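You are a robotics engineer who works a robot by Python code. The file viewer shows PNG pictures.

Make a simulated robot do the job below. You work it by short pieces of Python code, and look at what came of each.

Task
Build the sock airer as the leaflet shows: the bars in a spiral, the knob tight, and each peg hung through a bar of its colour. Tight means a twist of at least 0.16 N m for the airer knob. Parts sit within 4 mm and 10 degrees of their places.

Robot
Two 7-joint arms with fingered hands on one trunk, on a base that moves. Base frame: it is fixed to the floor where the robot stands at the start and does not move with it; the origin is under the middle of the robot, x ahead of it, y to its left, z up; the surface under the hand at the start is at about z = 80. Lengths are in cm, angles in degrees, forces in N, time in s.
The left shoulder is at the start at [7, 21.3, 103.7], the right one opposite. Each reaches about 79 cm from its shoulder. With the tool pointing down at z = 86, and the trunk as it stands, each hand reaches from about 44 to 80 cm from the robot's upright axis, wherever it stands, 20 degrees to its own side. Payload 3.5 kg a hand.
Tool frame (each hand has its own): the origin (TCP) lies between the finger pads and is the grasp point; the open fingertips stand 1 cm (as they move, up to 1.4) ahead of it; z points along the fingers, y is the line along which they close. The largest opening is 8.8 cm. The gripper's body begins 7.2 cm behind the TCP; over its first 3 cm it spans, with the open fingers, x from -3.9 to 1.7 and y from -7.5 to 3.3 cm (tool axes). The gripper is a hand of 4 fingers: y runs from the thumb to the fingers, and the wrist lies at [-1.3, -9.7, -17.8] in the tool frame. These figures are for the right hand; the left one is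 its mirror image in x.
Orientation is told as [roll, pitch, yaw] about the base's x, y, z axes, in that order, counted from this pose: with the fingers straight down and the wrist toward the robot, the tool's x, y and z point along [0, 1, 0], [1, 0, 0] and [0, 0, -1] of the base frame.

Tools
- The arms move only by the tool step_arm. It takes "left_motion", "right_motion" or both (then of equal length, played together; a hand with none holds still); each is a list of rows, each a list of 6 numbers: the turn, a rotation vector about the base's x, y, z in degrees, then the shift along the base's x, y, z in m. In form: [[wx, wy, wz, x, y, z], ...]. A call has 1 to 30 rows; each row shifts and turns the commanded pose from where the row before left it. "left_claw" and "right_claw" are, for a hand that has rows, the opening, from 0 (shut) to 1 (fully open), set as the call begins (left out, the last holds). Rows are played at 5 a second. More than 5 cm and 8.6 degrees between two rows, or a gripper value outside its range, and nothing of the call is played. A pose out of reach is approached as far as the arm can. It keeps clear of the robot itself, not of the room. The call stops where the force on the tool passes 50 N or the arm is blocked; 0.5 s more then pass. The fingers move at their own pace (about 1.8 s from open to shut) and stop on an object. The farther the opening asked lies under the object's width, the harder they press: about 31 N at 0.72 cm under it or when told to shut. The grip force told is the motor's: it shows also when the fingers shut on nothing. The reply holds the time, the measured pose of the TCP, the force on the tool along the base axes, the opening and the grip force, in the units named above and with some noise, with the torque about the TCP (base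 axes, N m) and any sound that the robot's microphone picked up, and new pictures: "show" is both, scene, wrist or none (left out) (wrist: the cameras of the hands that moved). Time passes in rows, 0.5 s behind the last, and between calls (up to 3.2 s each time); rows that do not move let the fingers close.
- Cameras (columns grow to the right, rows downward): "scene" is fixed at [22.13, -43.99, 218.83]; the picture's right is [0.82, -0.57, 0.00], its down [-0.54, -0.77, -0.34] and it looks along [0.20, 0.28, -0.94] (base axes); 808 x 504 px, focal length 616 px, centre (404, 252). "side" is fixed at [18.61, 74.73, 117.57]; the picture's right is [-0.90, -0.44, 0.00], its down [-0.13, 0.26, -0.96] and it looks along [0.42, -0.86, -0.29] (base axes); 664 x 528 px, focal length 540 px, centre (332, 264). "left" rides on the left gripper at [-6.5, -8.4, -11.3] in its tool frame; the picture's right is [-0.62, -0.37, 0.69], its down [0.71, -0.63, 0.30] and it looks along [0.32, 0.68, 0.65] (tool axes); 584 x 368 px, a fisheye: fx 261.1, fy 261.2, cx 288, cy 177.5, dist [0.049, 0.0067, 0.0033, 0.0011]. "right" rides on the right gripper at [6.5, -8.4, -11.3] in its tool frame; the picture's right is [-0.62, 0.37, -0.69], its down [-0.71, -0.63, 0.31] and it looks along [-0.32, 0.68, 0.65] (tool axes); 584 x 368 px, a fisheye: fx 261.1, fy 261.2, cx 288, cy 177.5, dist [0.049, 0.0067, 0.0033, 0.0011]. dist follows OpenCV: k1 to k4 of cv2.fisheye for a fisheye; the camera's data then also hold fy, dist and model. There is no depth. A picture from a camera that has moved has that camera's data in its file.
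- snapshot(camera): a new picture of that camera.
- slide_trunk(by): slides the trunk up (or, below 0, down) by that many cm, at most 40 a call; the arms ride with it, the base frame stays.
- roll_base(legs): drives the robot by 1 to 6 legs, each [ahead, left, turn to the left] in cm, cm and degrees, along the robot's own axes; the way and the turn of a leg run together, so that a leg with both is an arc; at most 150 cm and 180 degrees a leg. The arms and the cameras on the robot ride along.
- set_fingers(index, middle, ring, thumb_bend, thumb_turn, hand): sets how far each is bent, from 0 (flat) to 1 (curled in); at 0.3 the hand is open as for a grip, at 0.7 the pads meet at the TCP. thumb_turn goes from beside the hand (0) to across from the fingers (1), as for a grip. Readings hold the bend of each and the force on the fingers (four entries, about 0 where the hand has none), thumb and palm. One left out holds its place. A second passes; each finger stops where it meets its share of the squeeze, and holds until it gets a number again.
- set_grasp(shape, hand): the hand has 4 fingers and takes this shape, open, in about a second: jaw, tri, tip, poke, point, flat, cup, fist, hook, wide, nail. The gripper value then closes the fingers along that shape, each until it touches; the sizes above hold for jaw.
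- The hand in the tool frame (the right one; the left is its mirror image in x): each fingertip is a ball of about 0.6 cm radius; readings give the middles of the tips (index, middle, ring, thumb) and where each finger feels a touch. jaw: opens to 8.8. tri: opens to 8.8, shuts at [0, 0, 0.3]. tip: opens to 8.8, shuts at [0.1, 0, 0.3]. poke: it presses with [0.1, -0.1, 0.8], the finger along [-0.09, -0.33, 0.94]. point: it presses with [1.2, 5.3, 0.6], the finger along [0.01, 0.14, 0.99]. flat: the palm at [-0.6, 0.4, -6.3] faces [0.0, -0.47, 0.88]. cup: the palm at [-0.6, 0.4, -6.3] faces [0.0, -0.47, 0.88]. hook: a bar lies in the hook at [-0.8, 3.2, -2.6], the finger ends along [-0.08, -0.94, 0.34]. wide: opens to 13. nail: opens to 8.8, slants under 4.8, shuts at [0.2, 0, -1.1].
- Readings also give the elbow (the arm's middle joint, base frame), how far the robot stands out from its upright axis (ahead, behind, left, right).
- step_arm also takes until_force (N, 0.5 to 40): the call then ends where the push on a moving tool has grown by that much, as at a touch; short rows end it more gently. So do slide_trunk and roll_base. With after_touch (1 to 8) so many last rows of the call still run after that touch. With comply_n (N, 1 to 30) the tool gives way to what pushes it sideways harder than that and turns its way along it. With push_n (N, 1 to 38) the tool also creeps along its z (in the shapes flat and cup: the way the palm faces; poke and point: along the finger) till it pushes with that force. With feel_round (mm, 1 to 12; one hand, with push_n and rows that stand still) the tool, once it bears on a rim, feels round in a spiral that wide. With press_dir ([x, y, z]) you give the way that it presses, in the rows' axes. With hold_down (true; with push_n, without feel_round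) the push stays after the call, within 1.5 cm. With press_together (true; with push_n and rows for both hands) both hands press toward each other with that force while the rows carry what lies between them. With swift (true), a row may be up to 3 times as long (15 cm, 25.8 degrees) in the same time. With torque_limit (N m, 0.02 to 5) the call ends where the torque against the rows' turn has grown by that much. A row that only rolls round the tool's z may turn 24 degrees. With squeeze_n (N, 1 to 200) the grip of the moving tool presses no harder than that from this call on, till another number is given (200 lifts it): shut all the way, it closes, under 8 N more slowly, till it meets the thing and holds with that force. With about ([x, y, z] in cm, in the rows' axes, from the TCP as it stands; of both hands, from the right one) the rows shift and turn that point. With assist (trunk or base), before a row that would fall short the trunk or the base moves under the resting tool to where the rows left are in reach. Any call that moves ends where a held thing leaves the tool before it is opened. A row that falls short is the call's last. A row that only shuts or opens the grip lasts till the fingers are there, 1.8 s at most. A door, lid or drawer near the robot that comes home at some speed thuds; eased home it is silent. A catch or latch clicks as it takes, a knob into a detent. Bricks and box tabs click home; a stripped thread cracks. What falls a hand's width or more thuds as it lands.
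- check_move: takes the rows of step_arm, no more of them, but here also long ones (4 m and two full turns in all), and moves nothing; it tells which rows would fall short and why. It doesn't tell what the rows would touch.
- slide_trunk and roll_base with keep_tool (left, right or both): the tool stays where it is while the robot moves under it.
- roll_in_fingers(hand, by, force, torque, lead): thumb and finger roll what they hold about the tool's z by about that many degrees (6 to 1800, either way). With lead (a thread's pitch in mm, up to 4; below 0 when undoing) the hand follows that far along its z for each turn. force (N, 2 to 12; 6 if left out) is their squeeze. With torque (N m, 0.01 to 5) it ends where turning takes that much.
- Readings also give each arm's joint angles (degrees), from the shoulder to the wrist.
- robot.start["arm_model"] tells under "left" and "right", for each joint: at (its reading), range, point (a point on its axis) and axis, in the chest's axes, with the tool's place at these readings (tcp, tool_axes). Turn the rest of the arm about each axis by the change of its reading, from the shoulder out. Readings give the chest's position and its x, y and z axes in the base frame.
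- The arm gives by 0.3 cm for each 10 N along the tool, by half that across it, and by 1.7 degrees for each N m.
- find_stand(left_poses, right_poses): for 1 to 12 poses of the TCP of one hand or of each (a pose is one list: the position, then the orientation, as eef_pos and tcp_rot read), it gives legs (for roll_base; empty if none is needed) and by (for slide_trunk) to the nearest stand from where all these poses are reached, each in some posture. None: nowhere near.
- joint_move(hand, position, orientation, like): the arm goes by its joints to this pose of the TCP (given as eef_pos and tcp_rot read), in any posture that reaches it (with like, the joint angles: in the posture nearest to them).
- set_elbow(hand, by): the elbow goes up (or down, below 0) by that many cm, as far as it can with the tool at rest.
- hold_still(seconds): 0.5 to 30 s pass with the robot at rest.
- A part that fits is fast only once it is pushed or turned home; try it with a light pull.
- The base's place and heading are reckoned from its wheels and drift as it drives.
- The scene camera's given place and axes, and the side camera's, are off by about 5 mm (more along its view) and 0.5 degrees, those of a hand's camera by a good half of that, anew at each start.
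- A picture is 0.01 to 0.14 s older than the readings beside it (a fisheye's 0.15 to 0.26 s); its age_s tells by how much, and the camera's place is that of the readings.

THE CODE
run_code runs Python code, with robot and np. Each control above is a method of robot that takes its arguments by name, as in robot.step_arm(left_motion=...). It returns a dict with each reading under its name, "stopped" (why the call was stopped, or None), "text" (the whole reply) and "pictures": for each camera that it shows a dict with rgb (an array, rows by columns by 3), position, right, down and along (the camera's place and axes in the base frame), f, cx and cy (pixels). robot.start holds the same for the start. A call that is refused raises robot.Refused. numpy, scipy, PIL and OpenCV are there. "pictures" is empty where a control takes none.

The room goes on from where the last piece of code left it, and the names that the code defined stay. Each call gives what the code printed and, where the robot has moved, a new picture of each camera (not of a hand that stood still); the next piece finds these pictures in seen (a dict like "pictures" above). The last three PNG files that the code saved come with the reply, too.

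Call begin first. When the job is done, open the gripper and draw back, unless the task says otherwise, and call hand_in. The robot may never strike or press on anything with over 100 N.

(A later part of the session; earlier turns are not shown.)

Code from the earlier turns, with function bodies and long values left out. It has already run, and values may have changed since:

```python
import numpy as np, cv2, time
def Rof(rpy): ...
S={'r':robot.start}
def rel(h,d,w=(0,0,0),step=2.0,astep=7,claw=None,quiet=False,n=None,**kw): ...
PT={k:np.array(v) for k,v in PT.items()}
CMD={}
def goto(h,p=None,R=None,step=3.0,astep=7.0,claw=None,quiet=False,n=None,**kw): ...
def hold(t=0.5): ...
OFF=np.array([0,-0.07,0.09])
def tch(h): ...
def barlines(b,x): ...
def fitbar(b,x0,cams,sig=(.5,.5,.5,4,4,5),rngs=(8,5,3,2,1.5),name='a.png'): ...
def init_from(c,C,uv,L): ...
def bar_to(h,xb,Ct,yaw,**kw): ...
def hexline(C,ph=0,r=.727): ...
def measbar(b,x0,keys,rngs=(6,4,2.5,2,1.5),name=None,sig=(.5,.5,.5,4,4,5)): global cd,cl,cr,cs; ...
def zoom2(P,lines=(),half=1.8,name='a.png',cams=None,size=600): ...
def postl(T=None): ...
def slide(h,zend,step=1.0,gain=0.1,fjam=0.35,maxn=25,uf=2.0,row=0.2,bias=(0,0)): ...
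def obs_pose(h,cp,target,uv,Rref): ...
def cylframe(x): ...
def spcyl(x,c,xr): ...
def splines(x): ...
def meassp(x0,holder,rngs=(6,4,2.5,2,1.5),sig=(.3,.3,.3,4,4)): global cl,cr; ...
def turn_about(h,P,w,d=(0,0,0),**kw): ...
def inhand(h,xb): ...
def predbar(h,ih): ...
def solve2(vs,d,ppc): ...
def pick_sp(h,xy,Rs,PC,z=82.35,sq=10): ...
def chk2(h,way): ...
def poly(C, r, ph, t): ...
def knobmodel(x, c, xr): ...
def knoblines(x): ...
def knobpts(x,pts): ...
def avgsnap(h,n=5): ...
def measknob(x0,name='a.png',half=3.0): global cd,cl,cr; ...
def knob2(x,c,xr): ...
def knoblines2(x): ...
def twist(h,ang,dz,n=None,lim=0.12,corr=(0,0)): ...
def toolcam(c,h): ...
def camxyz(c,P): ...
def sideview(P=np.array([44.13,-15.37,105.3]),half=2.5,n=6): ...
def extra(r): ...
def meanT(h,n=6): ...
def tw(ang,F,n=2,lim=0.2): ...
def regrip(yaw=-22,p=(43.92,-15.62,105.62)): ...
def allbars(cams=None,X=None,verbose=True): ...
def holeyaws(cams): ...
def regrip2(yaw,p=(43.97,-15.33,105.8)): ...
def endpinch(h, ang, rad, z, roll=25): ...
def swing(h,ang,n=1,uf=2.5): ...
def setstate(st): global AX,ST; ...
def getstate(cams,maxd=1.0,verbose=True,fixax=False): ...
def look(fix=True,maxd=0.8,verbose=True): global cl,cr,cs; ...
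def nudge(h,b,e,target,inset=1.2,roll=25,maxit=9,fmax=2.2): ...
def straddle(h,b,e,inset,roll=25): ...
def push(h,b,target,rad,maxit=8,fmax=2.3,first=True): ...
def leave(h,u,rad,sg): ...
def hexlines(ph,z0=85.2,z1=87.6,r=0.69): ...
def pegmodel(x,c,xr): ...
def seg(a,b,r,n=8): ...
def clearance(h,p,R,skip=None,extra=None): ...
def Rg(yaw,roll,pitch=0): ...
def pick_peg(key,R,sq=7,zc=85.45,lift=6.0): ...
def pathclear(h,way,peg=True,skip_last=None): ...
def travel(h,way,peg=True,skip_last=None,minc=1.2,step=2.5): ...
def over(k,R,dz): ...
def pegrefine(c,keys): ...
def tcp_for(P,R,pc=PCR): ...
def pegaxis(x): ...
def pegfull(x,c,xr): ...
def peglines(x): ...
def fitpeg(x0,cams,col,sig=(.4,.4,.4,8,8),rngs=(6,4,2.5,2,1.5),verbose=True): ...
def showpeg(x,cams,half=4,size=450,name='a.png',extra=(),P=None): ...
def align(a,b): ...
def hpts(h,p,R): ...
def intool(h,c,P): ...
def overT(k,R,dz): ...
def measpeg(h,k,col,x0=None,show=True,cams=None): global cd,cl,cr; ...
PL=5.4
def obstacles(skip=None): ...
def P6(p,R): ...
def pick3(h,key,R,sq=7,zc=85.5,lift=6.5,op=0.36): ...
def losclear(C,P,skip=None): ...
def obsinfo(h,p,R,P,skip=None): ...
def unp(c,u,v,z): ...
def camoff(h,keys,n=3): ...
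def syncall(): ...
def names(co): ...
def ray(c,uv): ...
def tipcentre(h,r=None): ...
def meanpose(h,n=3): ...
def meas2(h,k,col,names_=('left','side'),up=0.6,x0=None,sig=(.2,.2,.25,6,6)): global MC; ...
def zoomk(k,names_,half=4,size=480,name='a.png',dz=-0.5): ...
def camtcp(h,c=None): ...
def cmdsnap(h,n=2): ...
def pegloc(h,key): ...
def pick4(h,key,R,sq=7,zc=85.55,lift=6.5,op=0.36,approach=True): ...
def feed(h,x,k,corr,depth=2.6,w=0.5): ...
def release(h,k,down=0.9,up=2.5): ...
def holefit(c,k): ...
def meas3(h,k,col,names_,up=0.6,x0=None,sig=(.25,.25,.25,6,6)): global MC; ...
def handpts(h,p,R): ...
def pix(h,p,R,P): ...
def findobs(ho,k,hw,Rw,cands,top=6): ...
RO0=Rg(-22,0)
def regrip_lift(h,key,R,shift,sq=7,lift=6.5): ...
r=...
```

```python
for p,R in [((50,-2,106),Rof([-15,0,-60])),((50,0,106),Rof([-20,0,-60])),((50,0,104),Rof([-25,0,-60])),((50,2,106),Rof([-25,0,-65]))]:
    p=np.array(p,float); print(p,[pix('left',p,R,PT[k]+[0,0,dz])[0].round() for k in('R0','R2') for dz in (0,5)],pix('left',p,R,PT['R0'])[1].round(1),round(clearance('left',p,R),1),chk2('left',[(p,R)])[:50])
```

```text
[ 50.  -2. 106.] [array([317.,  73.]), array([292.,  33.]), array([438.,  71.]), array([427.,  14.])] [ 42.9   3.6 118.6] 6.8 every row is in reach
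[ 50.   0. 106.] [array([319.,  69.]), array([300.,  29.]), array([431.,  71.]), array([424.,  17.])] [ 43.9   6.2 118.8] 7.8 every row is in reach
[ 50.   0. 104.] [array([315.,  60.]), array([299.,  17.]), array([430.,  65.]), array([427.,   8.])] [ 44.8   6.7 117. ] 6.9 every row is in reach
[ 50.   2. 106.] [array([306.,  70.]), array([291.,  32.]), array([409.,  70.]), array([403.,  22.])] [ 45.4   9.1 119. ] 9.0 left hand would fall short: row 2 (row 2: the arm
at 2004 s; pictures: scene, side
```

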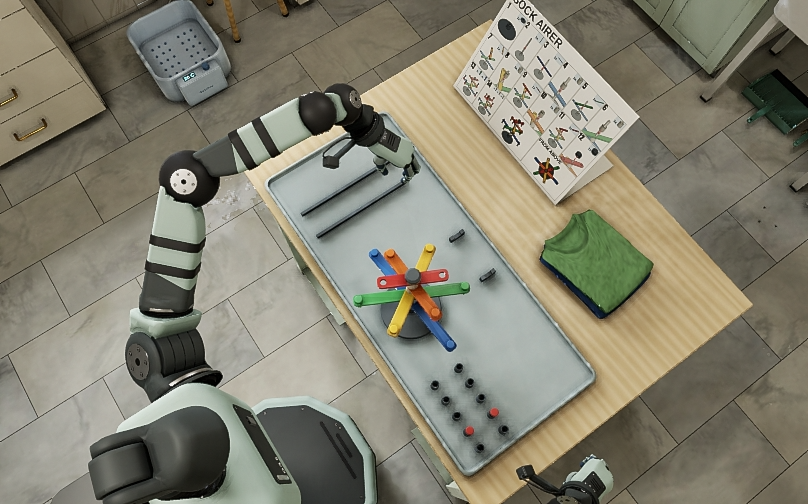

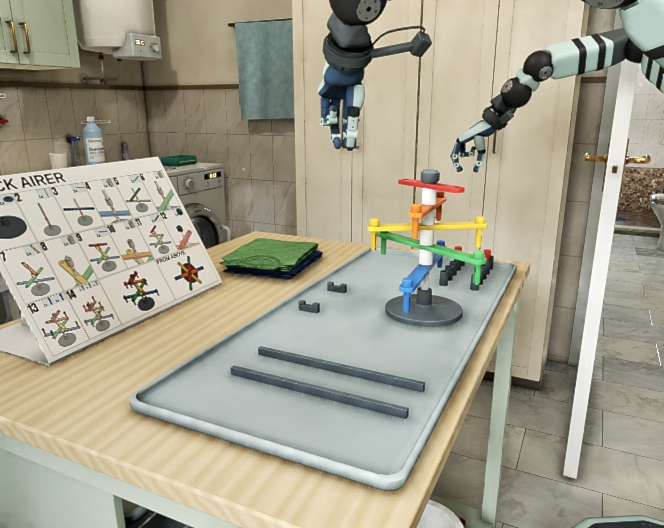

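```python
travel('left',[(np.array([51,0,108.]),Rof([-18,0,-60]))],peg=False,step=3)
Rp=Rg(5,0)
ok=pick4('right',(0,3),Rp,zc=85.5); print(ok)
```

```text
clear [9.5] every row is in reach
clear [13.5, 12.4]
pegs used 2 hand is off by [-0.04 -0.16 -0.06] peg [ 45.29 -44.81  86.06   0.8    1.09] nominal [ 45.29 -44.83]
move [ 0.05 -0.08 -2.29]
at [45.6, -44.76, 85.78] [ 45.57 -44.81  85.9 ] want [ 45.35 -44.74  85.7 ]
  ff [2.1, 2.4, 0.0, 0.1, 4.7, 0.0] tips [[0.63, 1.07, 0.36], [-0.91, 0.96, 0.27], [-2.11, -0.58, -4.7], [-0.01, -1.33, 0.15]] touch [[0.52, 0.63, 0.27], [-0.53, 0.6, 0.31], None, [0.0, -0.89, 0.28]] meanF [0.1, 0.15, 0.02] T [0.03, 0.0, 0.04]
gap 1.07 [-0.07 -0.03  0.26]
  ff [2.1, 3.1, 0.0, 0.1, 5.0, 0.1] tips [[0.8, 0.97, 0.35], [-0.73, 0.88, 0.35], [-2.13, -0.52, -5.27], [0.01, -1.41, 0.33]] touch [[0.68, 0.63, 0.24], [-0.46, 0.55, 0.3], None, [0.02, -0.91, 0.32]] meanF None T [-0.04, 0.0, -0.02]
gap 0.94
True
at 2018 s; pictures: scene, right, left, side, b.png
```

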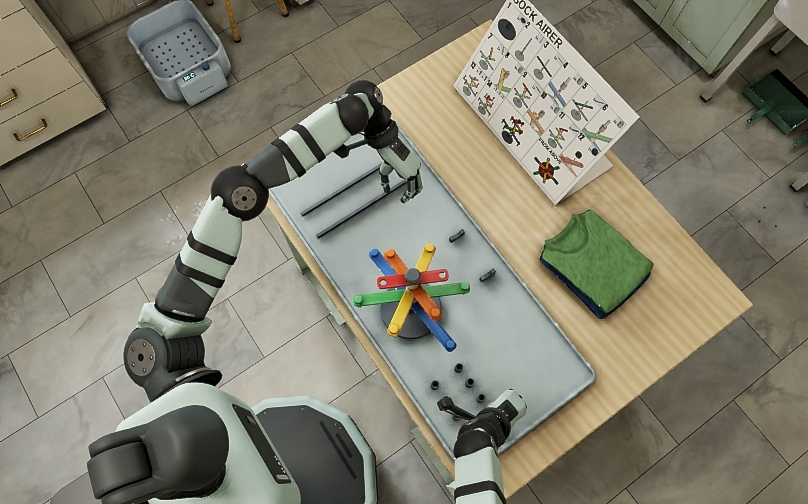

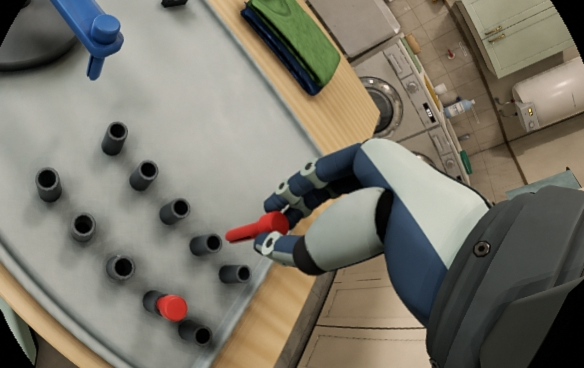

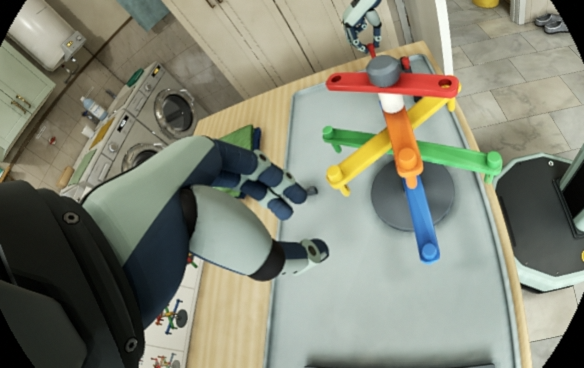

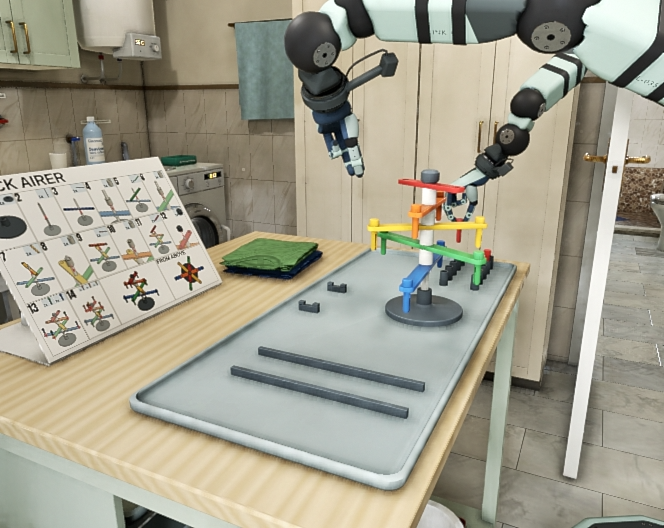

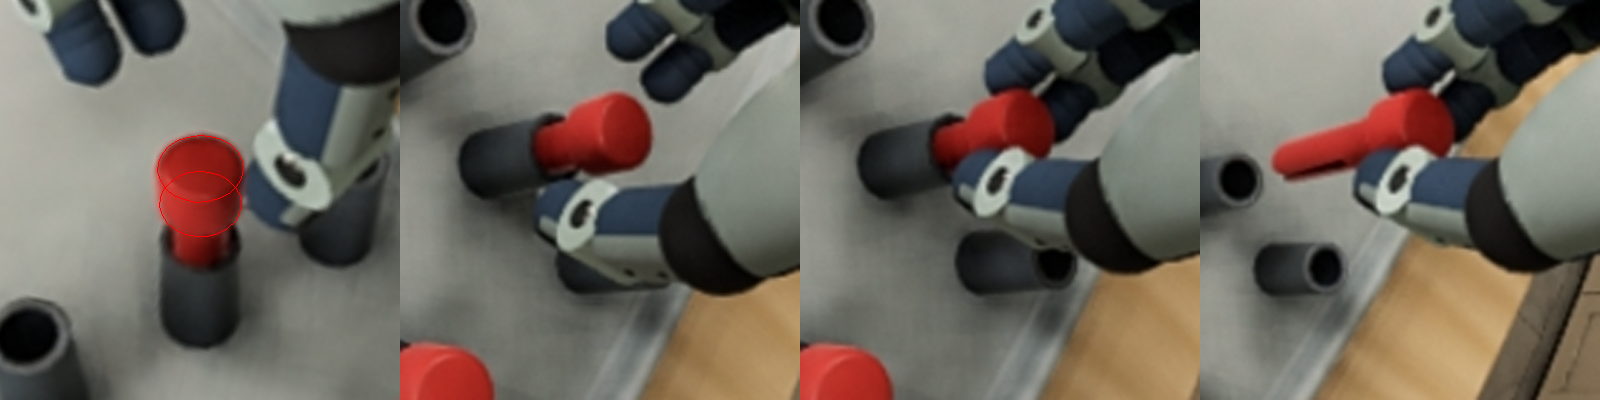

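```python
RR=Rg(53,0); tc=np.array([0,-0.08,0.32])
hov=PT['R0']+[0,0,6.4]-OFF-RR@tc
travel('right',[(np.array([47.3,-36,112.]),Rg(30,0)),(hov+[2,-4,2.5],RR),(hov,RR)],peg=True,skip_last='r',minc=0.9,step=4)
hold(1.0); tch('right'); print(S['r']['right_elbow'])
x=meas3('right','R0','r',('right','left','side'),up=0.5)
```

```text
clear [12.0, 4.7, 3.4] every row is in reach
  ff [2.6, 2.8, 0.1, 0.0, 5.0, 0.0] tips [[0.8, 0.97, 0.35], [-0.73, 0.88, 0.35], [-2.14, -0.44, -5.33], [0.04, -1.31, 0.26]] touch [[0.64, 0.59, 0.29], [-0.41, 0.62, 0.28], None, [0.03, -0.91, 0.26]] meanF [-0.16, 0.18, 0.15] T [-0.02, 0.02, -0.01]
[22.95, -45.95, 134.19]
  hole right [-0.14  0.23  0.59] 22  hole left [-0.28  0.03  0.57] 22
guess [ 49.51 -18.21 111.28   0.     0.  ] tc [ 0.09 -0.06  0.32]
peg top [ 49.59 -18.28 111.28] axis [0.037 0.023 0.999] tip [ 49.39 -18.4  105.88] [(29, 0.43), (25, 0.22), (27, 0.43)]
  tip-hole [-0.24 -0.16  1.51] tilt [2.1 1.3]
at 2024 s; pictures: scene, right, side, a.png
```

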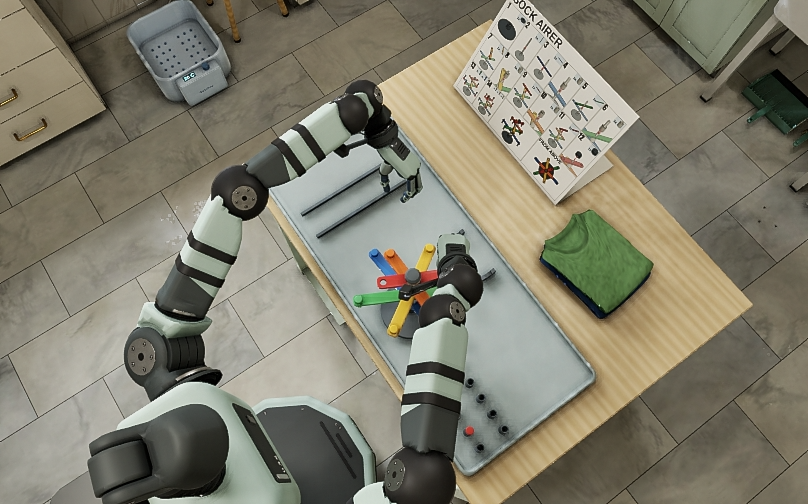

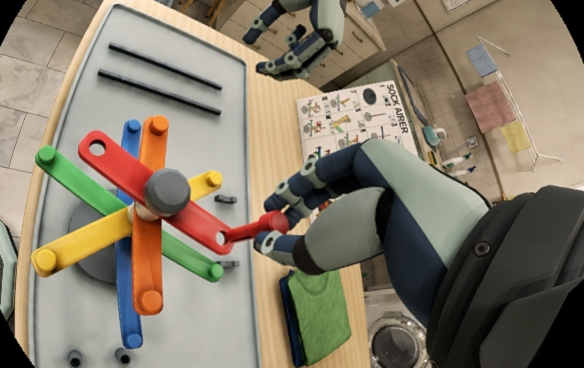

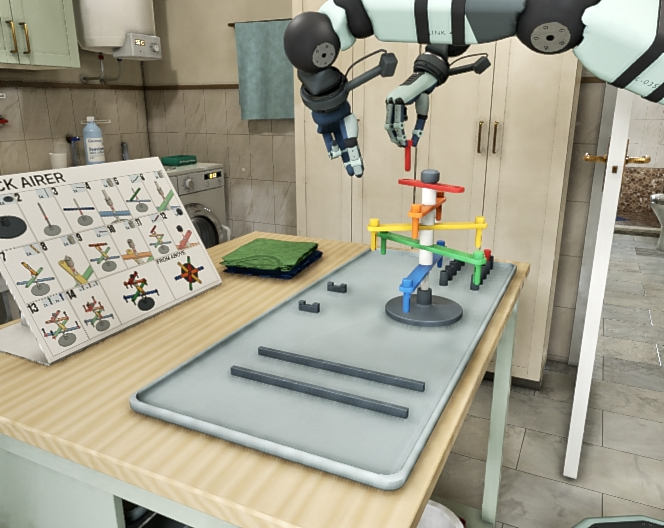

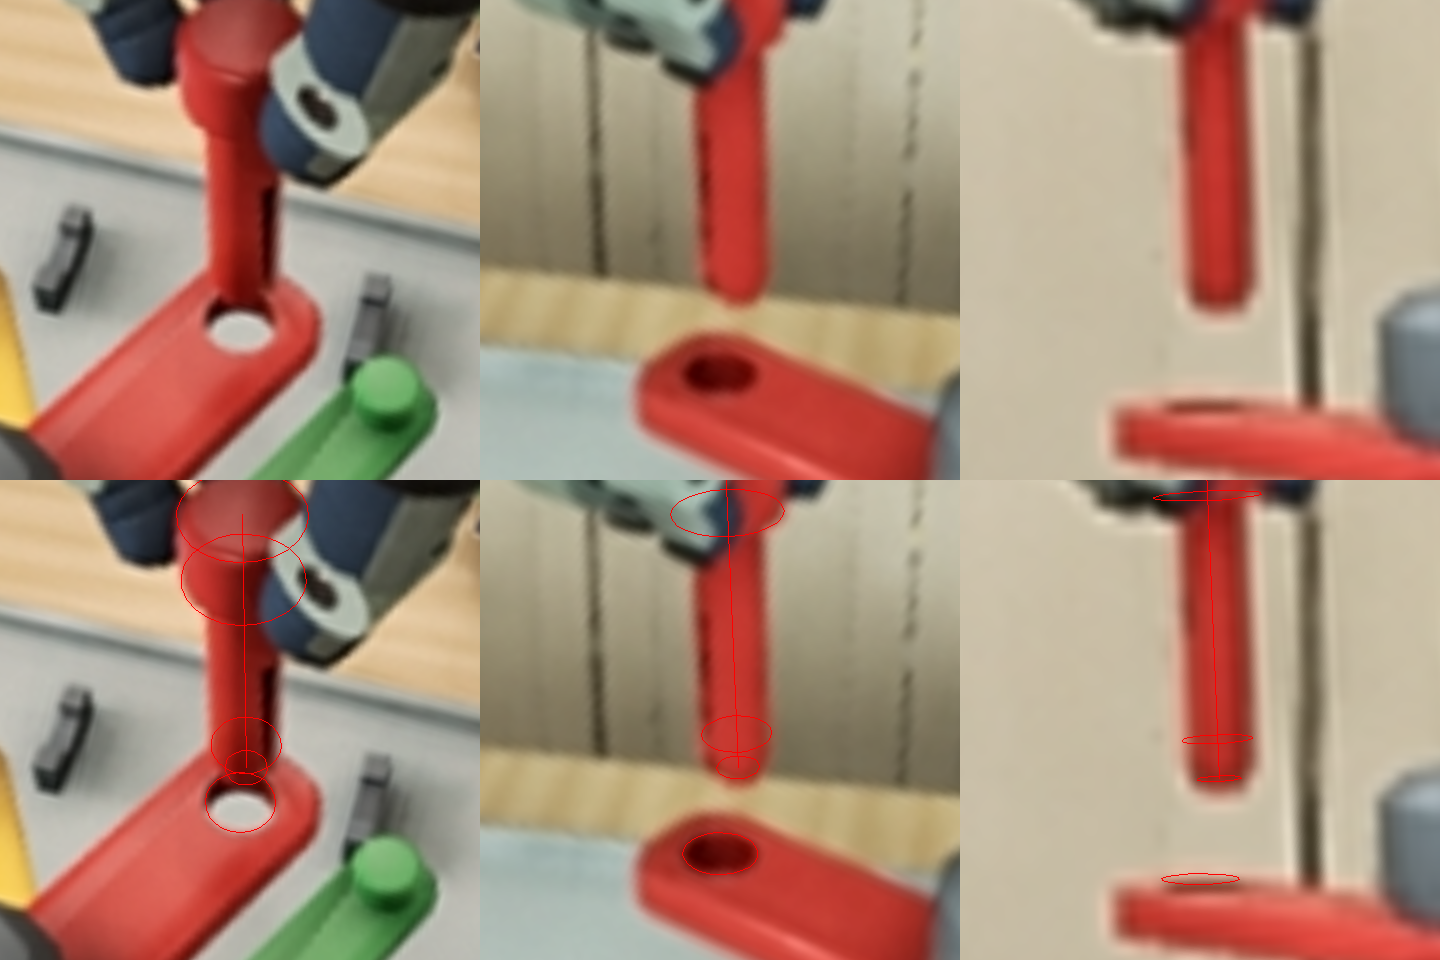

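```python
r=rel('right',[0.2,0.13,-1.0],step=0.35,until_force=2,alpha=0); hold(.8); tch('right')
zoomk('R0',['right','left','side'],dz=0.5,half=3)
```

```text
right pos [49.85, -18.0, 110.25] rot [0.1, -0.1, 52.9] F [-0.3, 0.2, -0.4] T [-0.04, -0.04, -0.02] gap 0.98 gf 4.9 stop: None
  ff [2.2, 3.1, 0.0, 0.0, 4.7, 0.1] tips [[0.8, 0.97, 0.35], [-0.73, 0.88, 0.35], [-2.14, -0.44, -5.33], [-0.1, -1.4, 0.21]] touch [[0.62, 0.67, 0.26], [-0.44, 0.58, 0.29], None, [0.01, -0.92, 0.32]] meanF [-0.44, -0.08, -0.38] T [-0.02, -0.02, 0.04]
at 2026 s; pictures: scene, right, side, a.png
```

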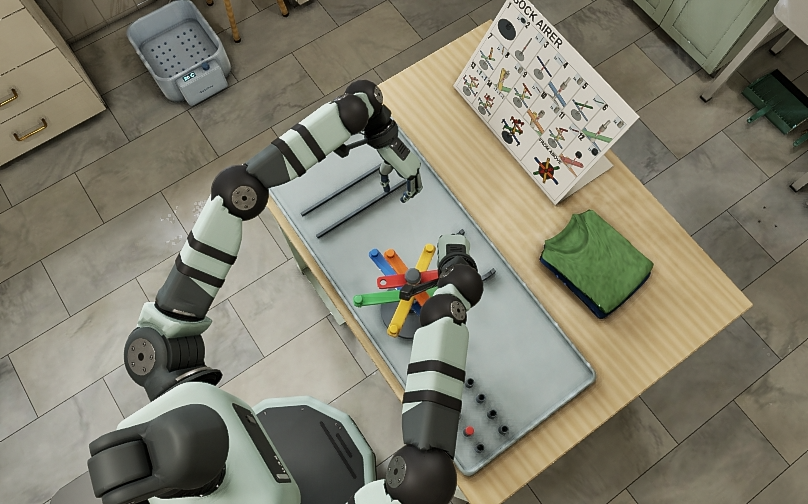

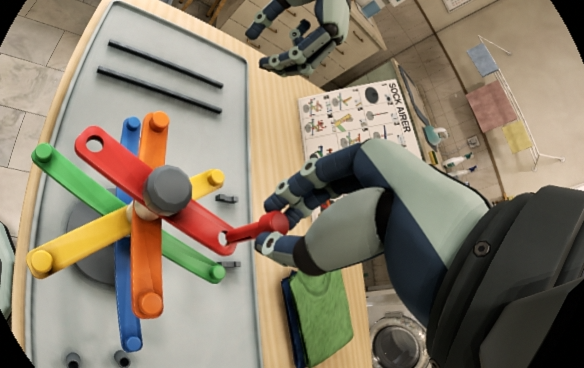

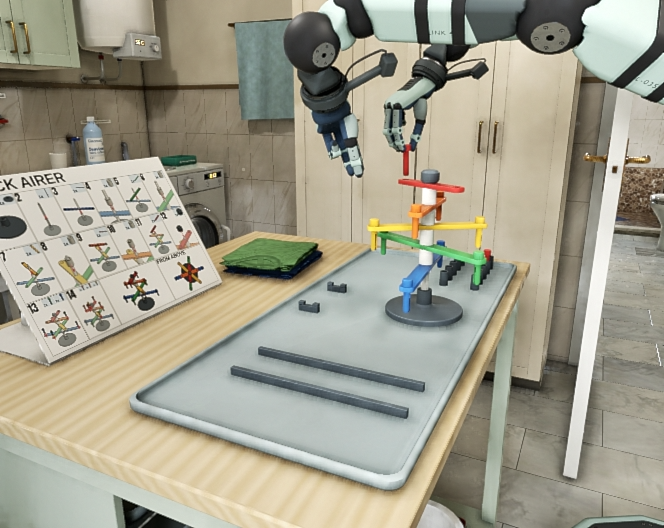

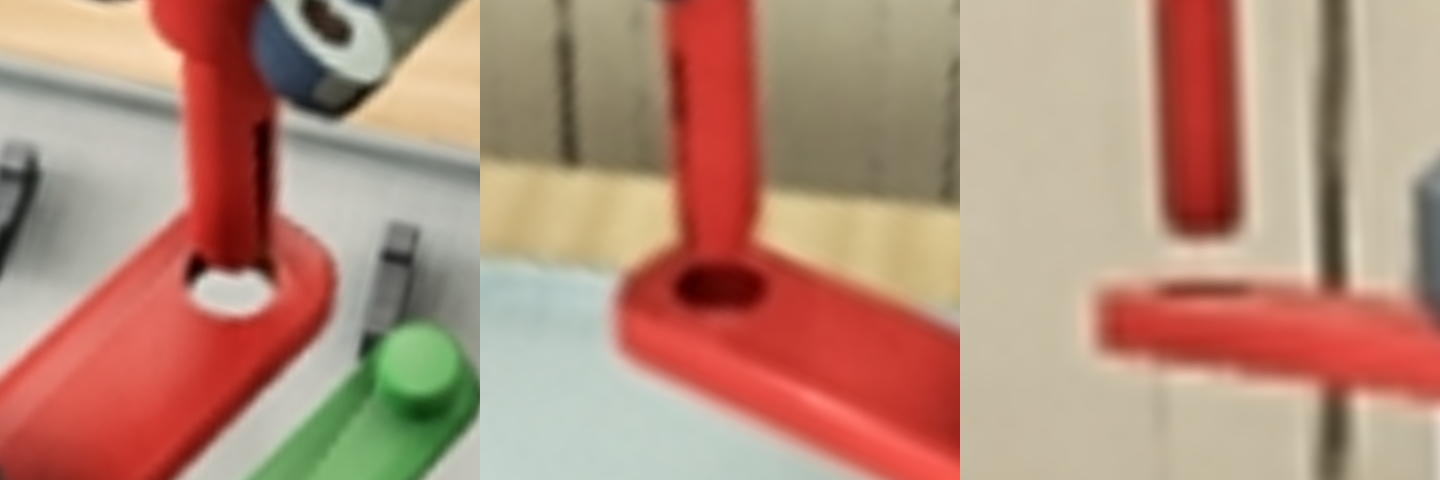

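```python
r=rel('right',[-0.02,-0.01,-1.1],step=0.2,until_force=2,alpha=0)
if not r['stopped']: r=rel('right',[-0.05,-0.03,-2.1],step=0.22,until_force=2,alpha=0)
tch('right'); hold(.5); zoomk('R0',['right','left','side'],dz=0.5)
```

```text
right pos [49.92, -18.09, 108.91] rot [0.1, 0.0, 52.9] F [0.3, 0.3, 0.4] T [0.02, -0.03, 0.01] gap 0.75 gf 4.6 stop: None
right pos [49.74, -18.21, 106.87] rot [0.1, 0.0, 52.9] F [-1.0, 0.6, -0.3] T [-0.01, -0.01, 0.01] gap 0.8 gf 5.0 stop: None
  ff [2.9, 2.5, 0.0, 0.0, 4.5, 0.0] tips [[0.77, 0.88, 0.29], [-0.82, 0.81, 0.35], [-2.14, -0.44, -5.33], [-0.17, -1.42, 0.27]] touch [[0.52, 0.65, 0.35], [-0.48, 0.69, 0.36], None, [-0.01, -0.94, 0.23]] meanF None T [-0.01, -0.01, 0.01]
at 2031 s; pictures: scene, right, side, a.png
```

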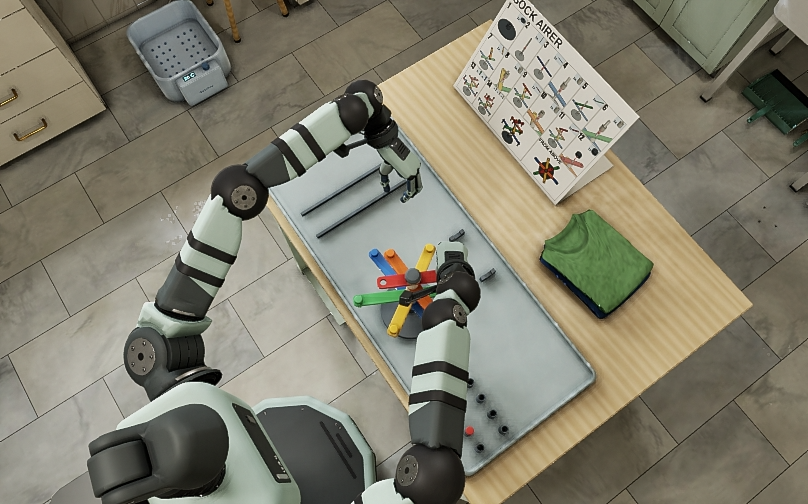

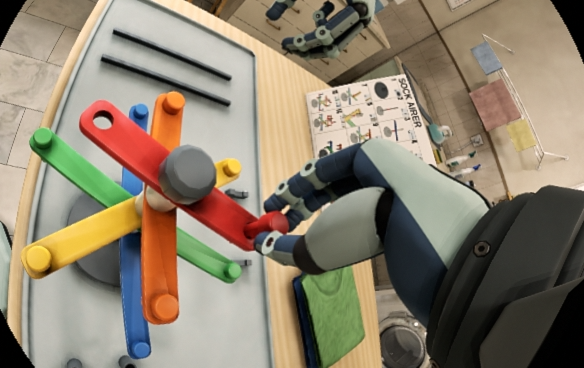

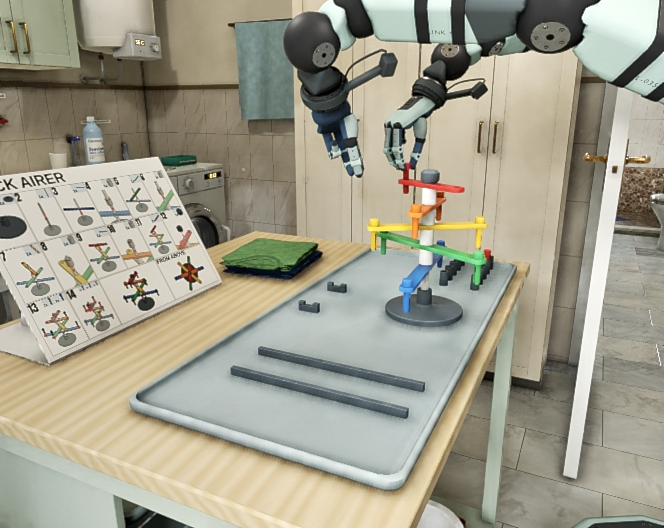

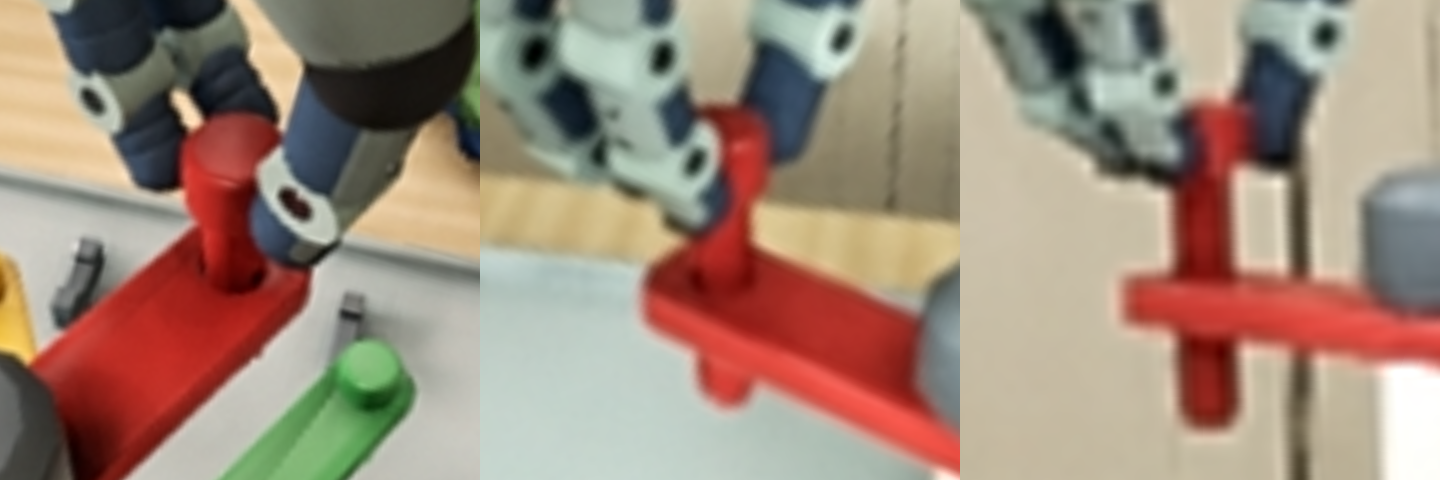

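```python
release('right','R0',down=1.0)
travel('right',[(np.array([51.5,-21,113.]),RR)],peg=False,skip_last='r'); hold(1)
zoomk('R0',['right','left','side'])
P0=np.array([38.82,-44.82,85.7])
travel('right',[(np.array([46,-37,112.]),Rg(30,0)),(P0+[0,0,7],Rp)],peg=False,step=3.5)
ok=pick4('right',(1,3),Rp,zc=85.45); print(ok)
```

```text
ff [0.1, 0.0, 0.0, 0.0, 0.0, 0.1] tips [[0.82, 1.94, 0.37], [-0.77, 1.92, 0.45], [-2.05, -0.59, -4.83], [0.01, -2.0, 0.31]] touch None meanF [-0.13, -0.07, -0.05] T [-0.01, 0.0, -0.02]
clear [1.9] every row is in reach
clear [6.4, 13.2] every row is in reach
clear [13.7, 13.1]
pegs used 1 hand is off by [-0.05 -0.04  0.24] peg [ 38.82 -44.82  86.06   0.8    1.1 ] nominal [ 38.82 -44.82]
move [ 0.09 -0.22 -2.67]
at [39.08, -45.15, 85.47] [ 38.94 -44.91  85.41] want [ 38.88 -44.72  85.65]
  ff [4.3, 1.7, 0.1, 0.1, 5.9, 0.0] tips [[0.64, 1.19, 0.39], [-0.76, 0.89, 0.32], [-2.11, -0.62, -4.95], [-0.02, -1.08, 0.27]] touch [[0.58, 0.89, 0.32], [-0.38, 0.61, 0.26], None, [-0.07, -0.77, 0.23]] meanF [-0.15, -0.11, 0.21] T [0.02, -0.01, 0.02]
gap 0.76 [0.14 0.1  0.33]
  ff [5.5, 2.1, 0.0, 0.0, 6.2, 0.1] tips [[0.83, 1.23, 0.41], [-0.68, 0.87, 0.23], [-2.19, -0.31, -5.44], [-0.1, -1.06, 0.3]] touch [[0.55, 0.82, 0.31], [-0.4, 0.56, 0.33], None, [-0.01, -0.68, 0.12]] meanF None T [-0.01, -0.04, -0.04]
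gap 0.72
True
at 2053 s; pictures: scene, right, side, a.png, b.png
```

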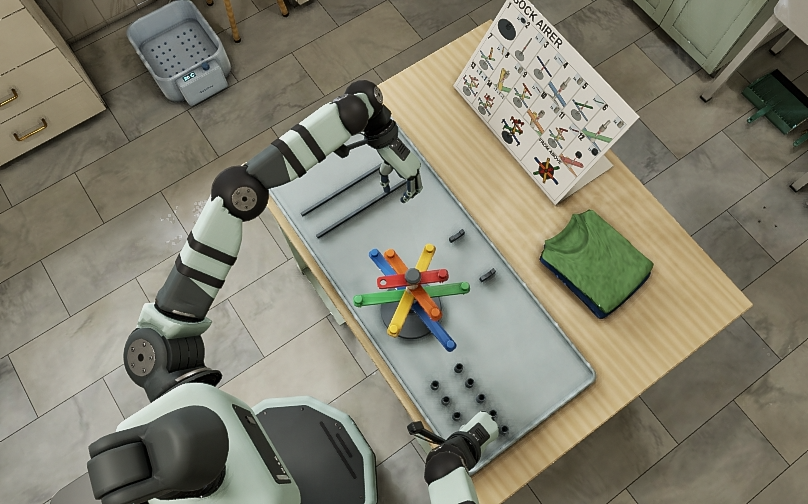

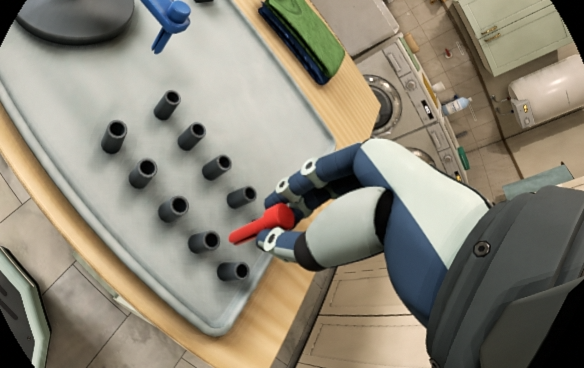

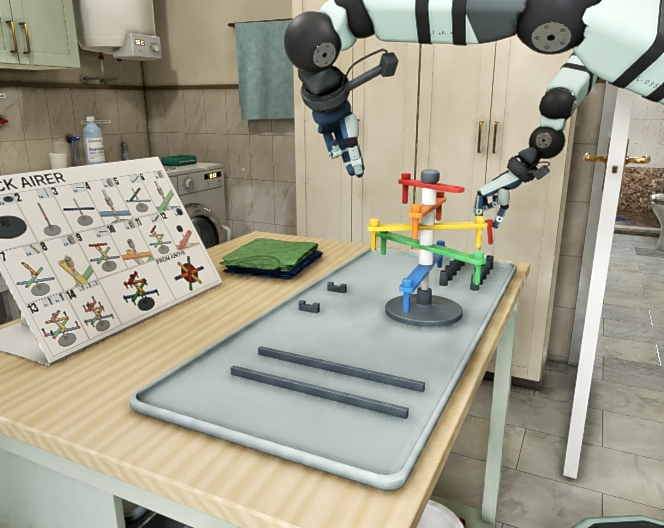

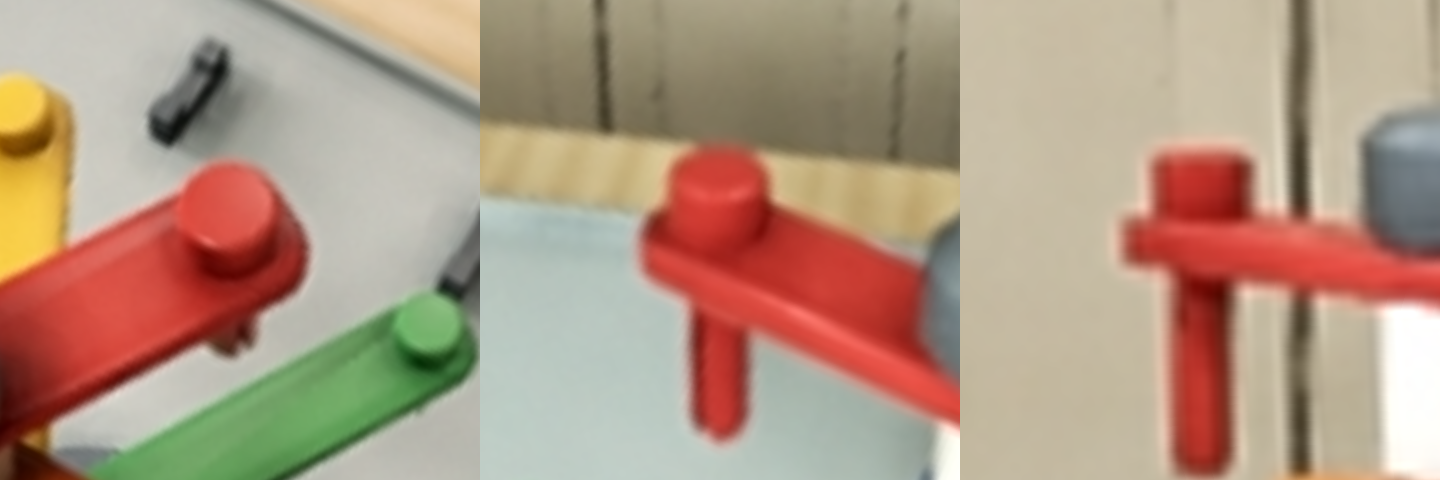

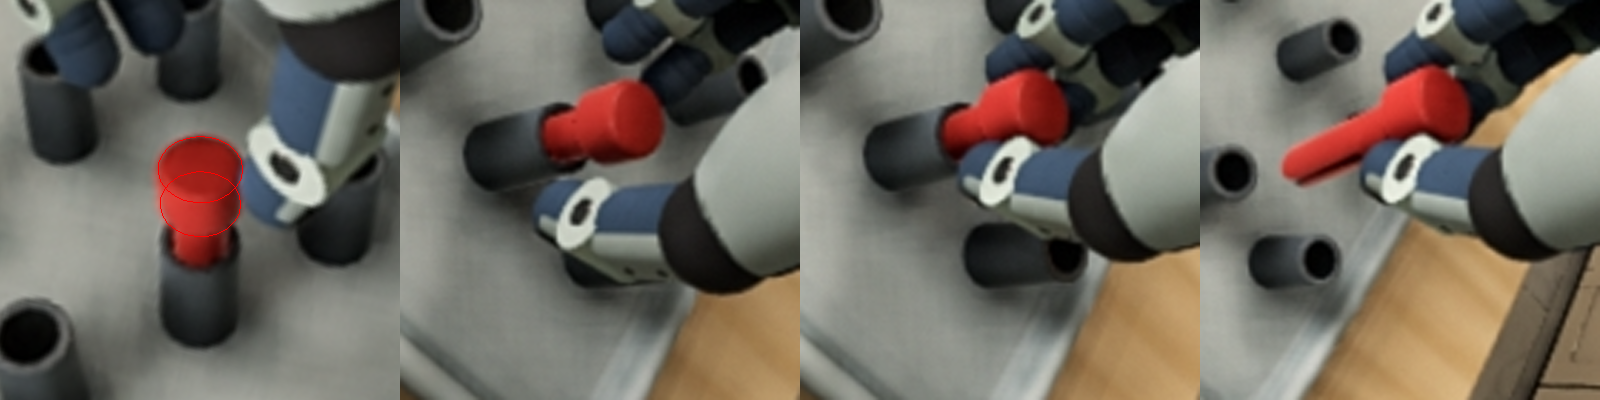

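```python
RR=Rg(62,0); tc=np.array([0.18,0.1,0.32])
hov=PT['R2']+[0,0,6.0]-OFF-RR@tc
travel('right',[(np.array([39,-34,112.]),Rg(30,0)),(hov+[-3,-4,2.5],RR),(hov,RR)],peg=True,skip_last='r',minc=0.9,step=4.5)
hold(.8); tch('right'); print(S['r']['right_elbow'])
x=meas3('right','R2','r',('right','left','side'),up=0.85)
```

```text
clear [11.8, 5.0, 3.3] every row is in reach
  ff [5.3, 2.2, 0.0, 0.0, 6.9, 0.1] tips [[0.76, 1.18, 0.37], [-0.76, 0.71, 0.34], [-2.19, -0.31, -5.44], [0.05, -1.0, 0.14]] touch [[0.61, 0.83, 0.26], [-0.35, 0.6, 0.06], None, [0.1, -0.64, 0.14]] meanF [0.22, 0.16, -0.14] T [0.02, -0.04, -0.01]
[21.02, -46.28, 136.86]
  hole right [-0.18  0.19  0.59] 22  hole left [-0.15 -0.09  0.59] 22
guess [ 39.29 -12.93 111.27   0.     0.  ] tc [0.25 0.14 0.28]
peg top [ 39.36 -12.99 111.65] axis [-0.055 -0.139  0.989] tip [ 39.65 -12.24 106.31] [(20, 0.69), (13, 0.7), (18, 1.2)]
  tip-hole [0.37 0.77 1.94] tilt [-3.1 -8. ]
at 2059 s; pictures: scene, right, side, a.png
```

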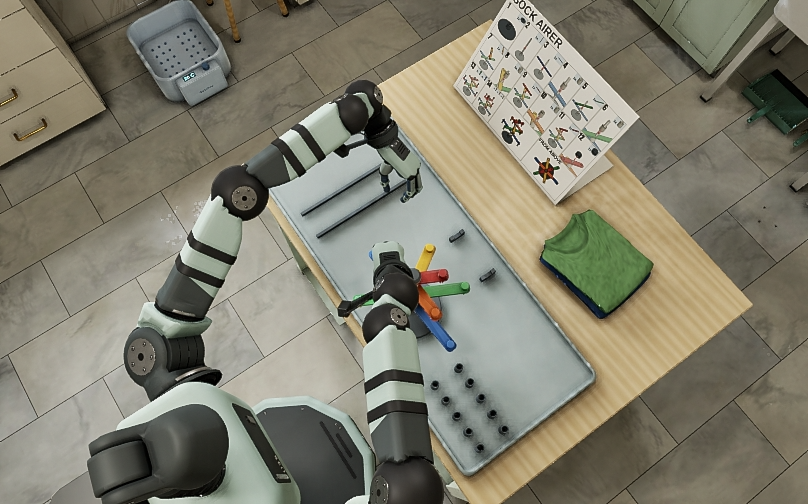

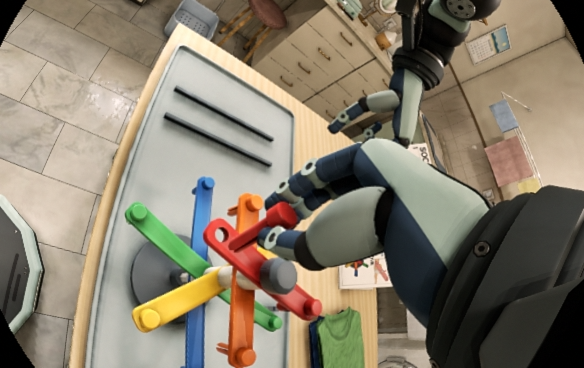

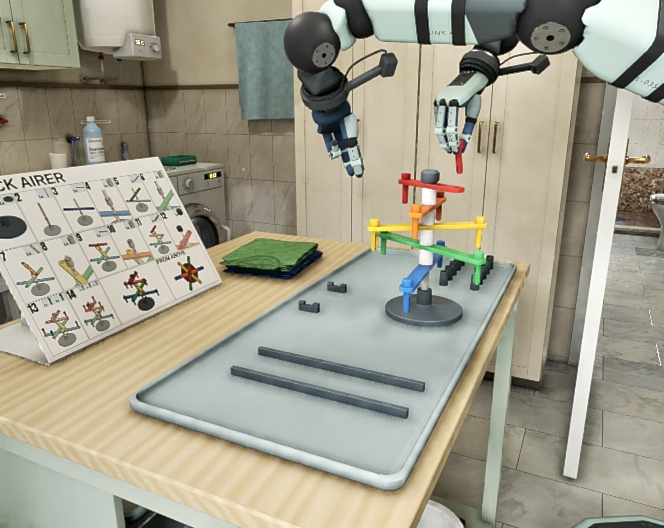

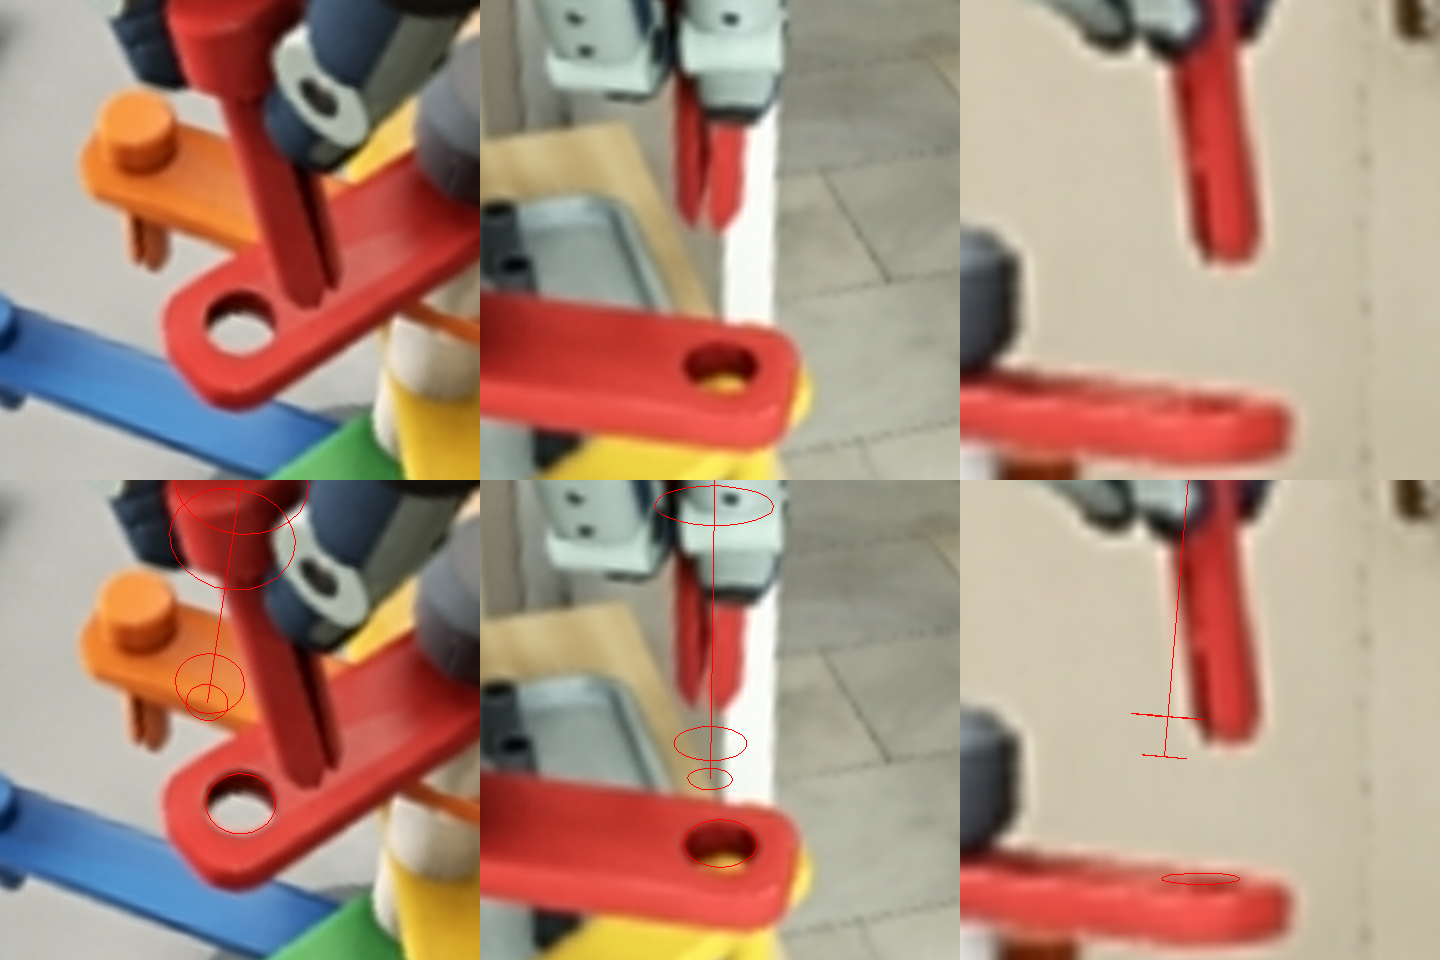

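```python
x0=np.r_[39.35,-12.95,111.7,3,13.]
x=fitpeg(x0,MC,'r',sig=(.3,.3,.3,6,6)); x=fitpeg(x,MC,'r',sig=(.3,.3,.3,6,6))
A=pegaxis(x); tip=x[:3]-PL*A; print('tip-hole',(tip-PT['R2']).round(2),np.degrees(np.arcsin(A[:2])).round(1))
showpeg(x,MC)
Rot_=align(A,np.array([0,0,1.])); print(np.round(Rot_,3))
```

```text
peg top [ 39.43 -12.77 111.7 ] axis [0.057 0.283 0.958] tip [ 39.12 -14.3  106.53] [(26, 0.45), (12, 0.16), (22, 0.08)]
peg top [ 39.44 -12.77 111.69] axis [0.059 0.286 0.956] tip [ 39.12 -14.31 106.53] [(26, 0.46), (12, 0.18), (22, 0.09)]
tip-hole [-0.16 -1.3   2.16] [ 3.4 16.6]
[[ 0.998 -0.009 -0.059]
 [-0.009  0.958 -0.286]
 [ 0.059  0.286  0.956]]
at 2059 s; pictures: a.png
```

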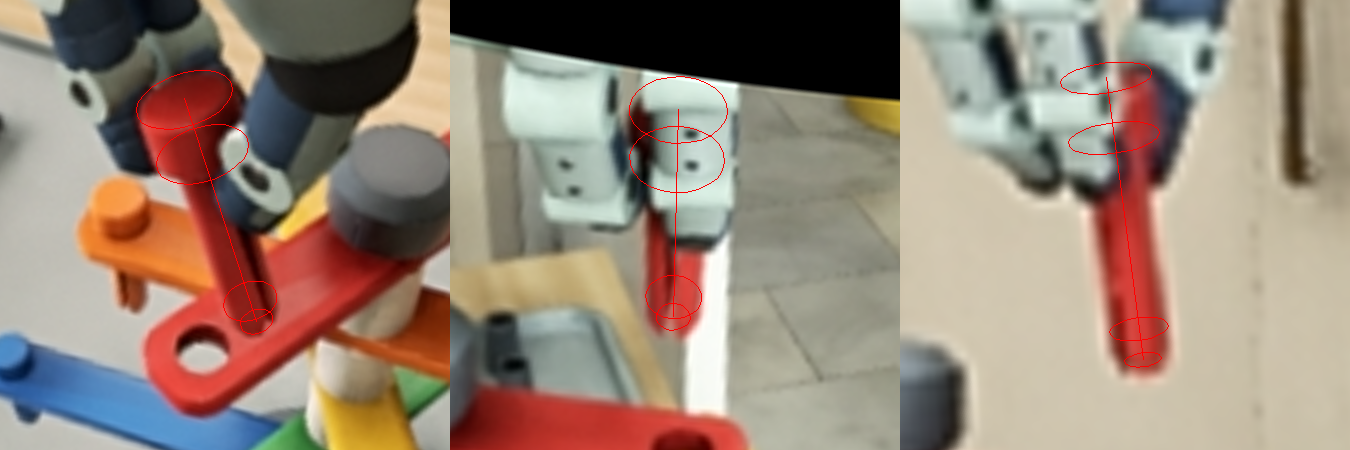

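```python
p,R=CMD['right']; tipT=R.T@(tip-OFF-p)
Rn=Rot_@R; tgt=PT['R2']+[0,0,1.2]; pn=tgt-OFF-Rn@tipT
print(tipT.round(2),pn.round(2),[round(clearance('right',pn-[0,0,d],Rn,'r'),1) for d in (0,2,4)],[round(clearance('right',pn-[0,0,d],Rn),1) for d in (0,2,4)])
t=chk2('right',[(pn,Rn),(pn-[0,0,4.5],Rn)]); print(t); assert 'every' in t
goto('right',pn,Rn,step=1.0,astep=4.5,quiet=True); hold(.8); tch('right'); print(S['r']['right_elbow'])
x=meas3('right','R2','r',('right','left','side'),x0=np.r_[tgt+[0,0,PL],0,0],sig=(.3,.3,.3,6,6))
```

```text
[-0.25 -1.16  4.17] [ 39.34 -13.05 109.82] [np.float64(4.4), np.float64(3.3), np.float64(2.6)] [np.float64(3.8), np.float64(1.9), np.float64(0.3)]
every row is in reach
  ff [5.3, 2.1, 0.0, 0.0, 6.8, 0.1] tips [[0.76, 1.18, 0.37], [-0.76, 0.71, 0.34], [-2.19, -0.31, -5.44], [0.05, -1.0, 0.14]] touch [[0.54, 0.77, 0.24], [-0.4, 0.58, -0.01], None, [0.11, -0.6, 0.16]] meanF [0.08, 0.3, -0.26] T [0.02, -0.01, 0.01]
[23.16, -52.39, 134.07]
  hole right [-0.03  0.34  0.59] 22  hole left [-0.16 -0.08  0.59] 22
guess [ 39.28 -13.01 110.97   0.     0.  ] tc [0.25 0.14 0.28]
peg top [ 39.18 -13.09 110.89] axis [0.004 0.009 1.   ] tip [ 39.15 -13.14 105.49] [(26, 0.44), (18, 0.15), (23, 0.13)]
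  tip-hole [-0.13 -0.13  1.12] tilt [0.2 0.5]
at 2061 s; pictures: scene, right, side, a.png
```

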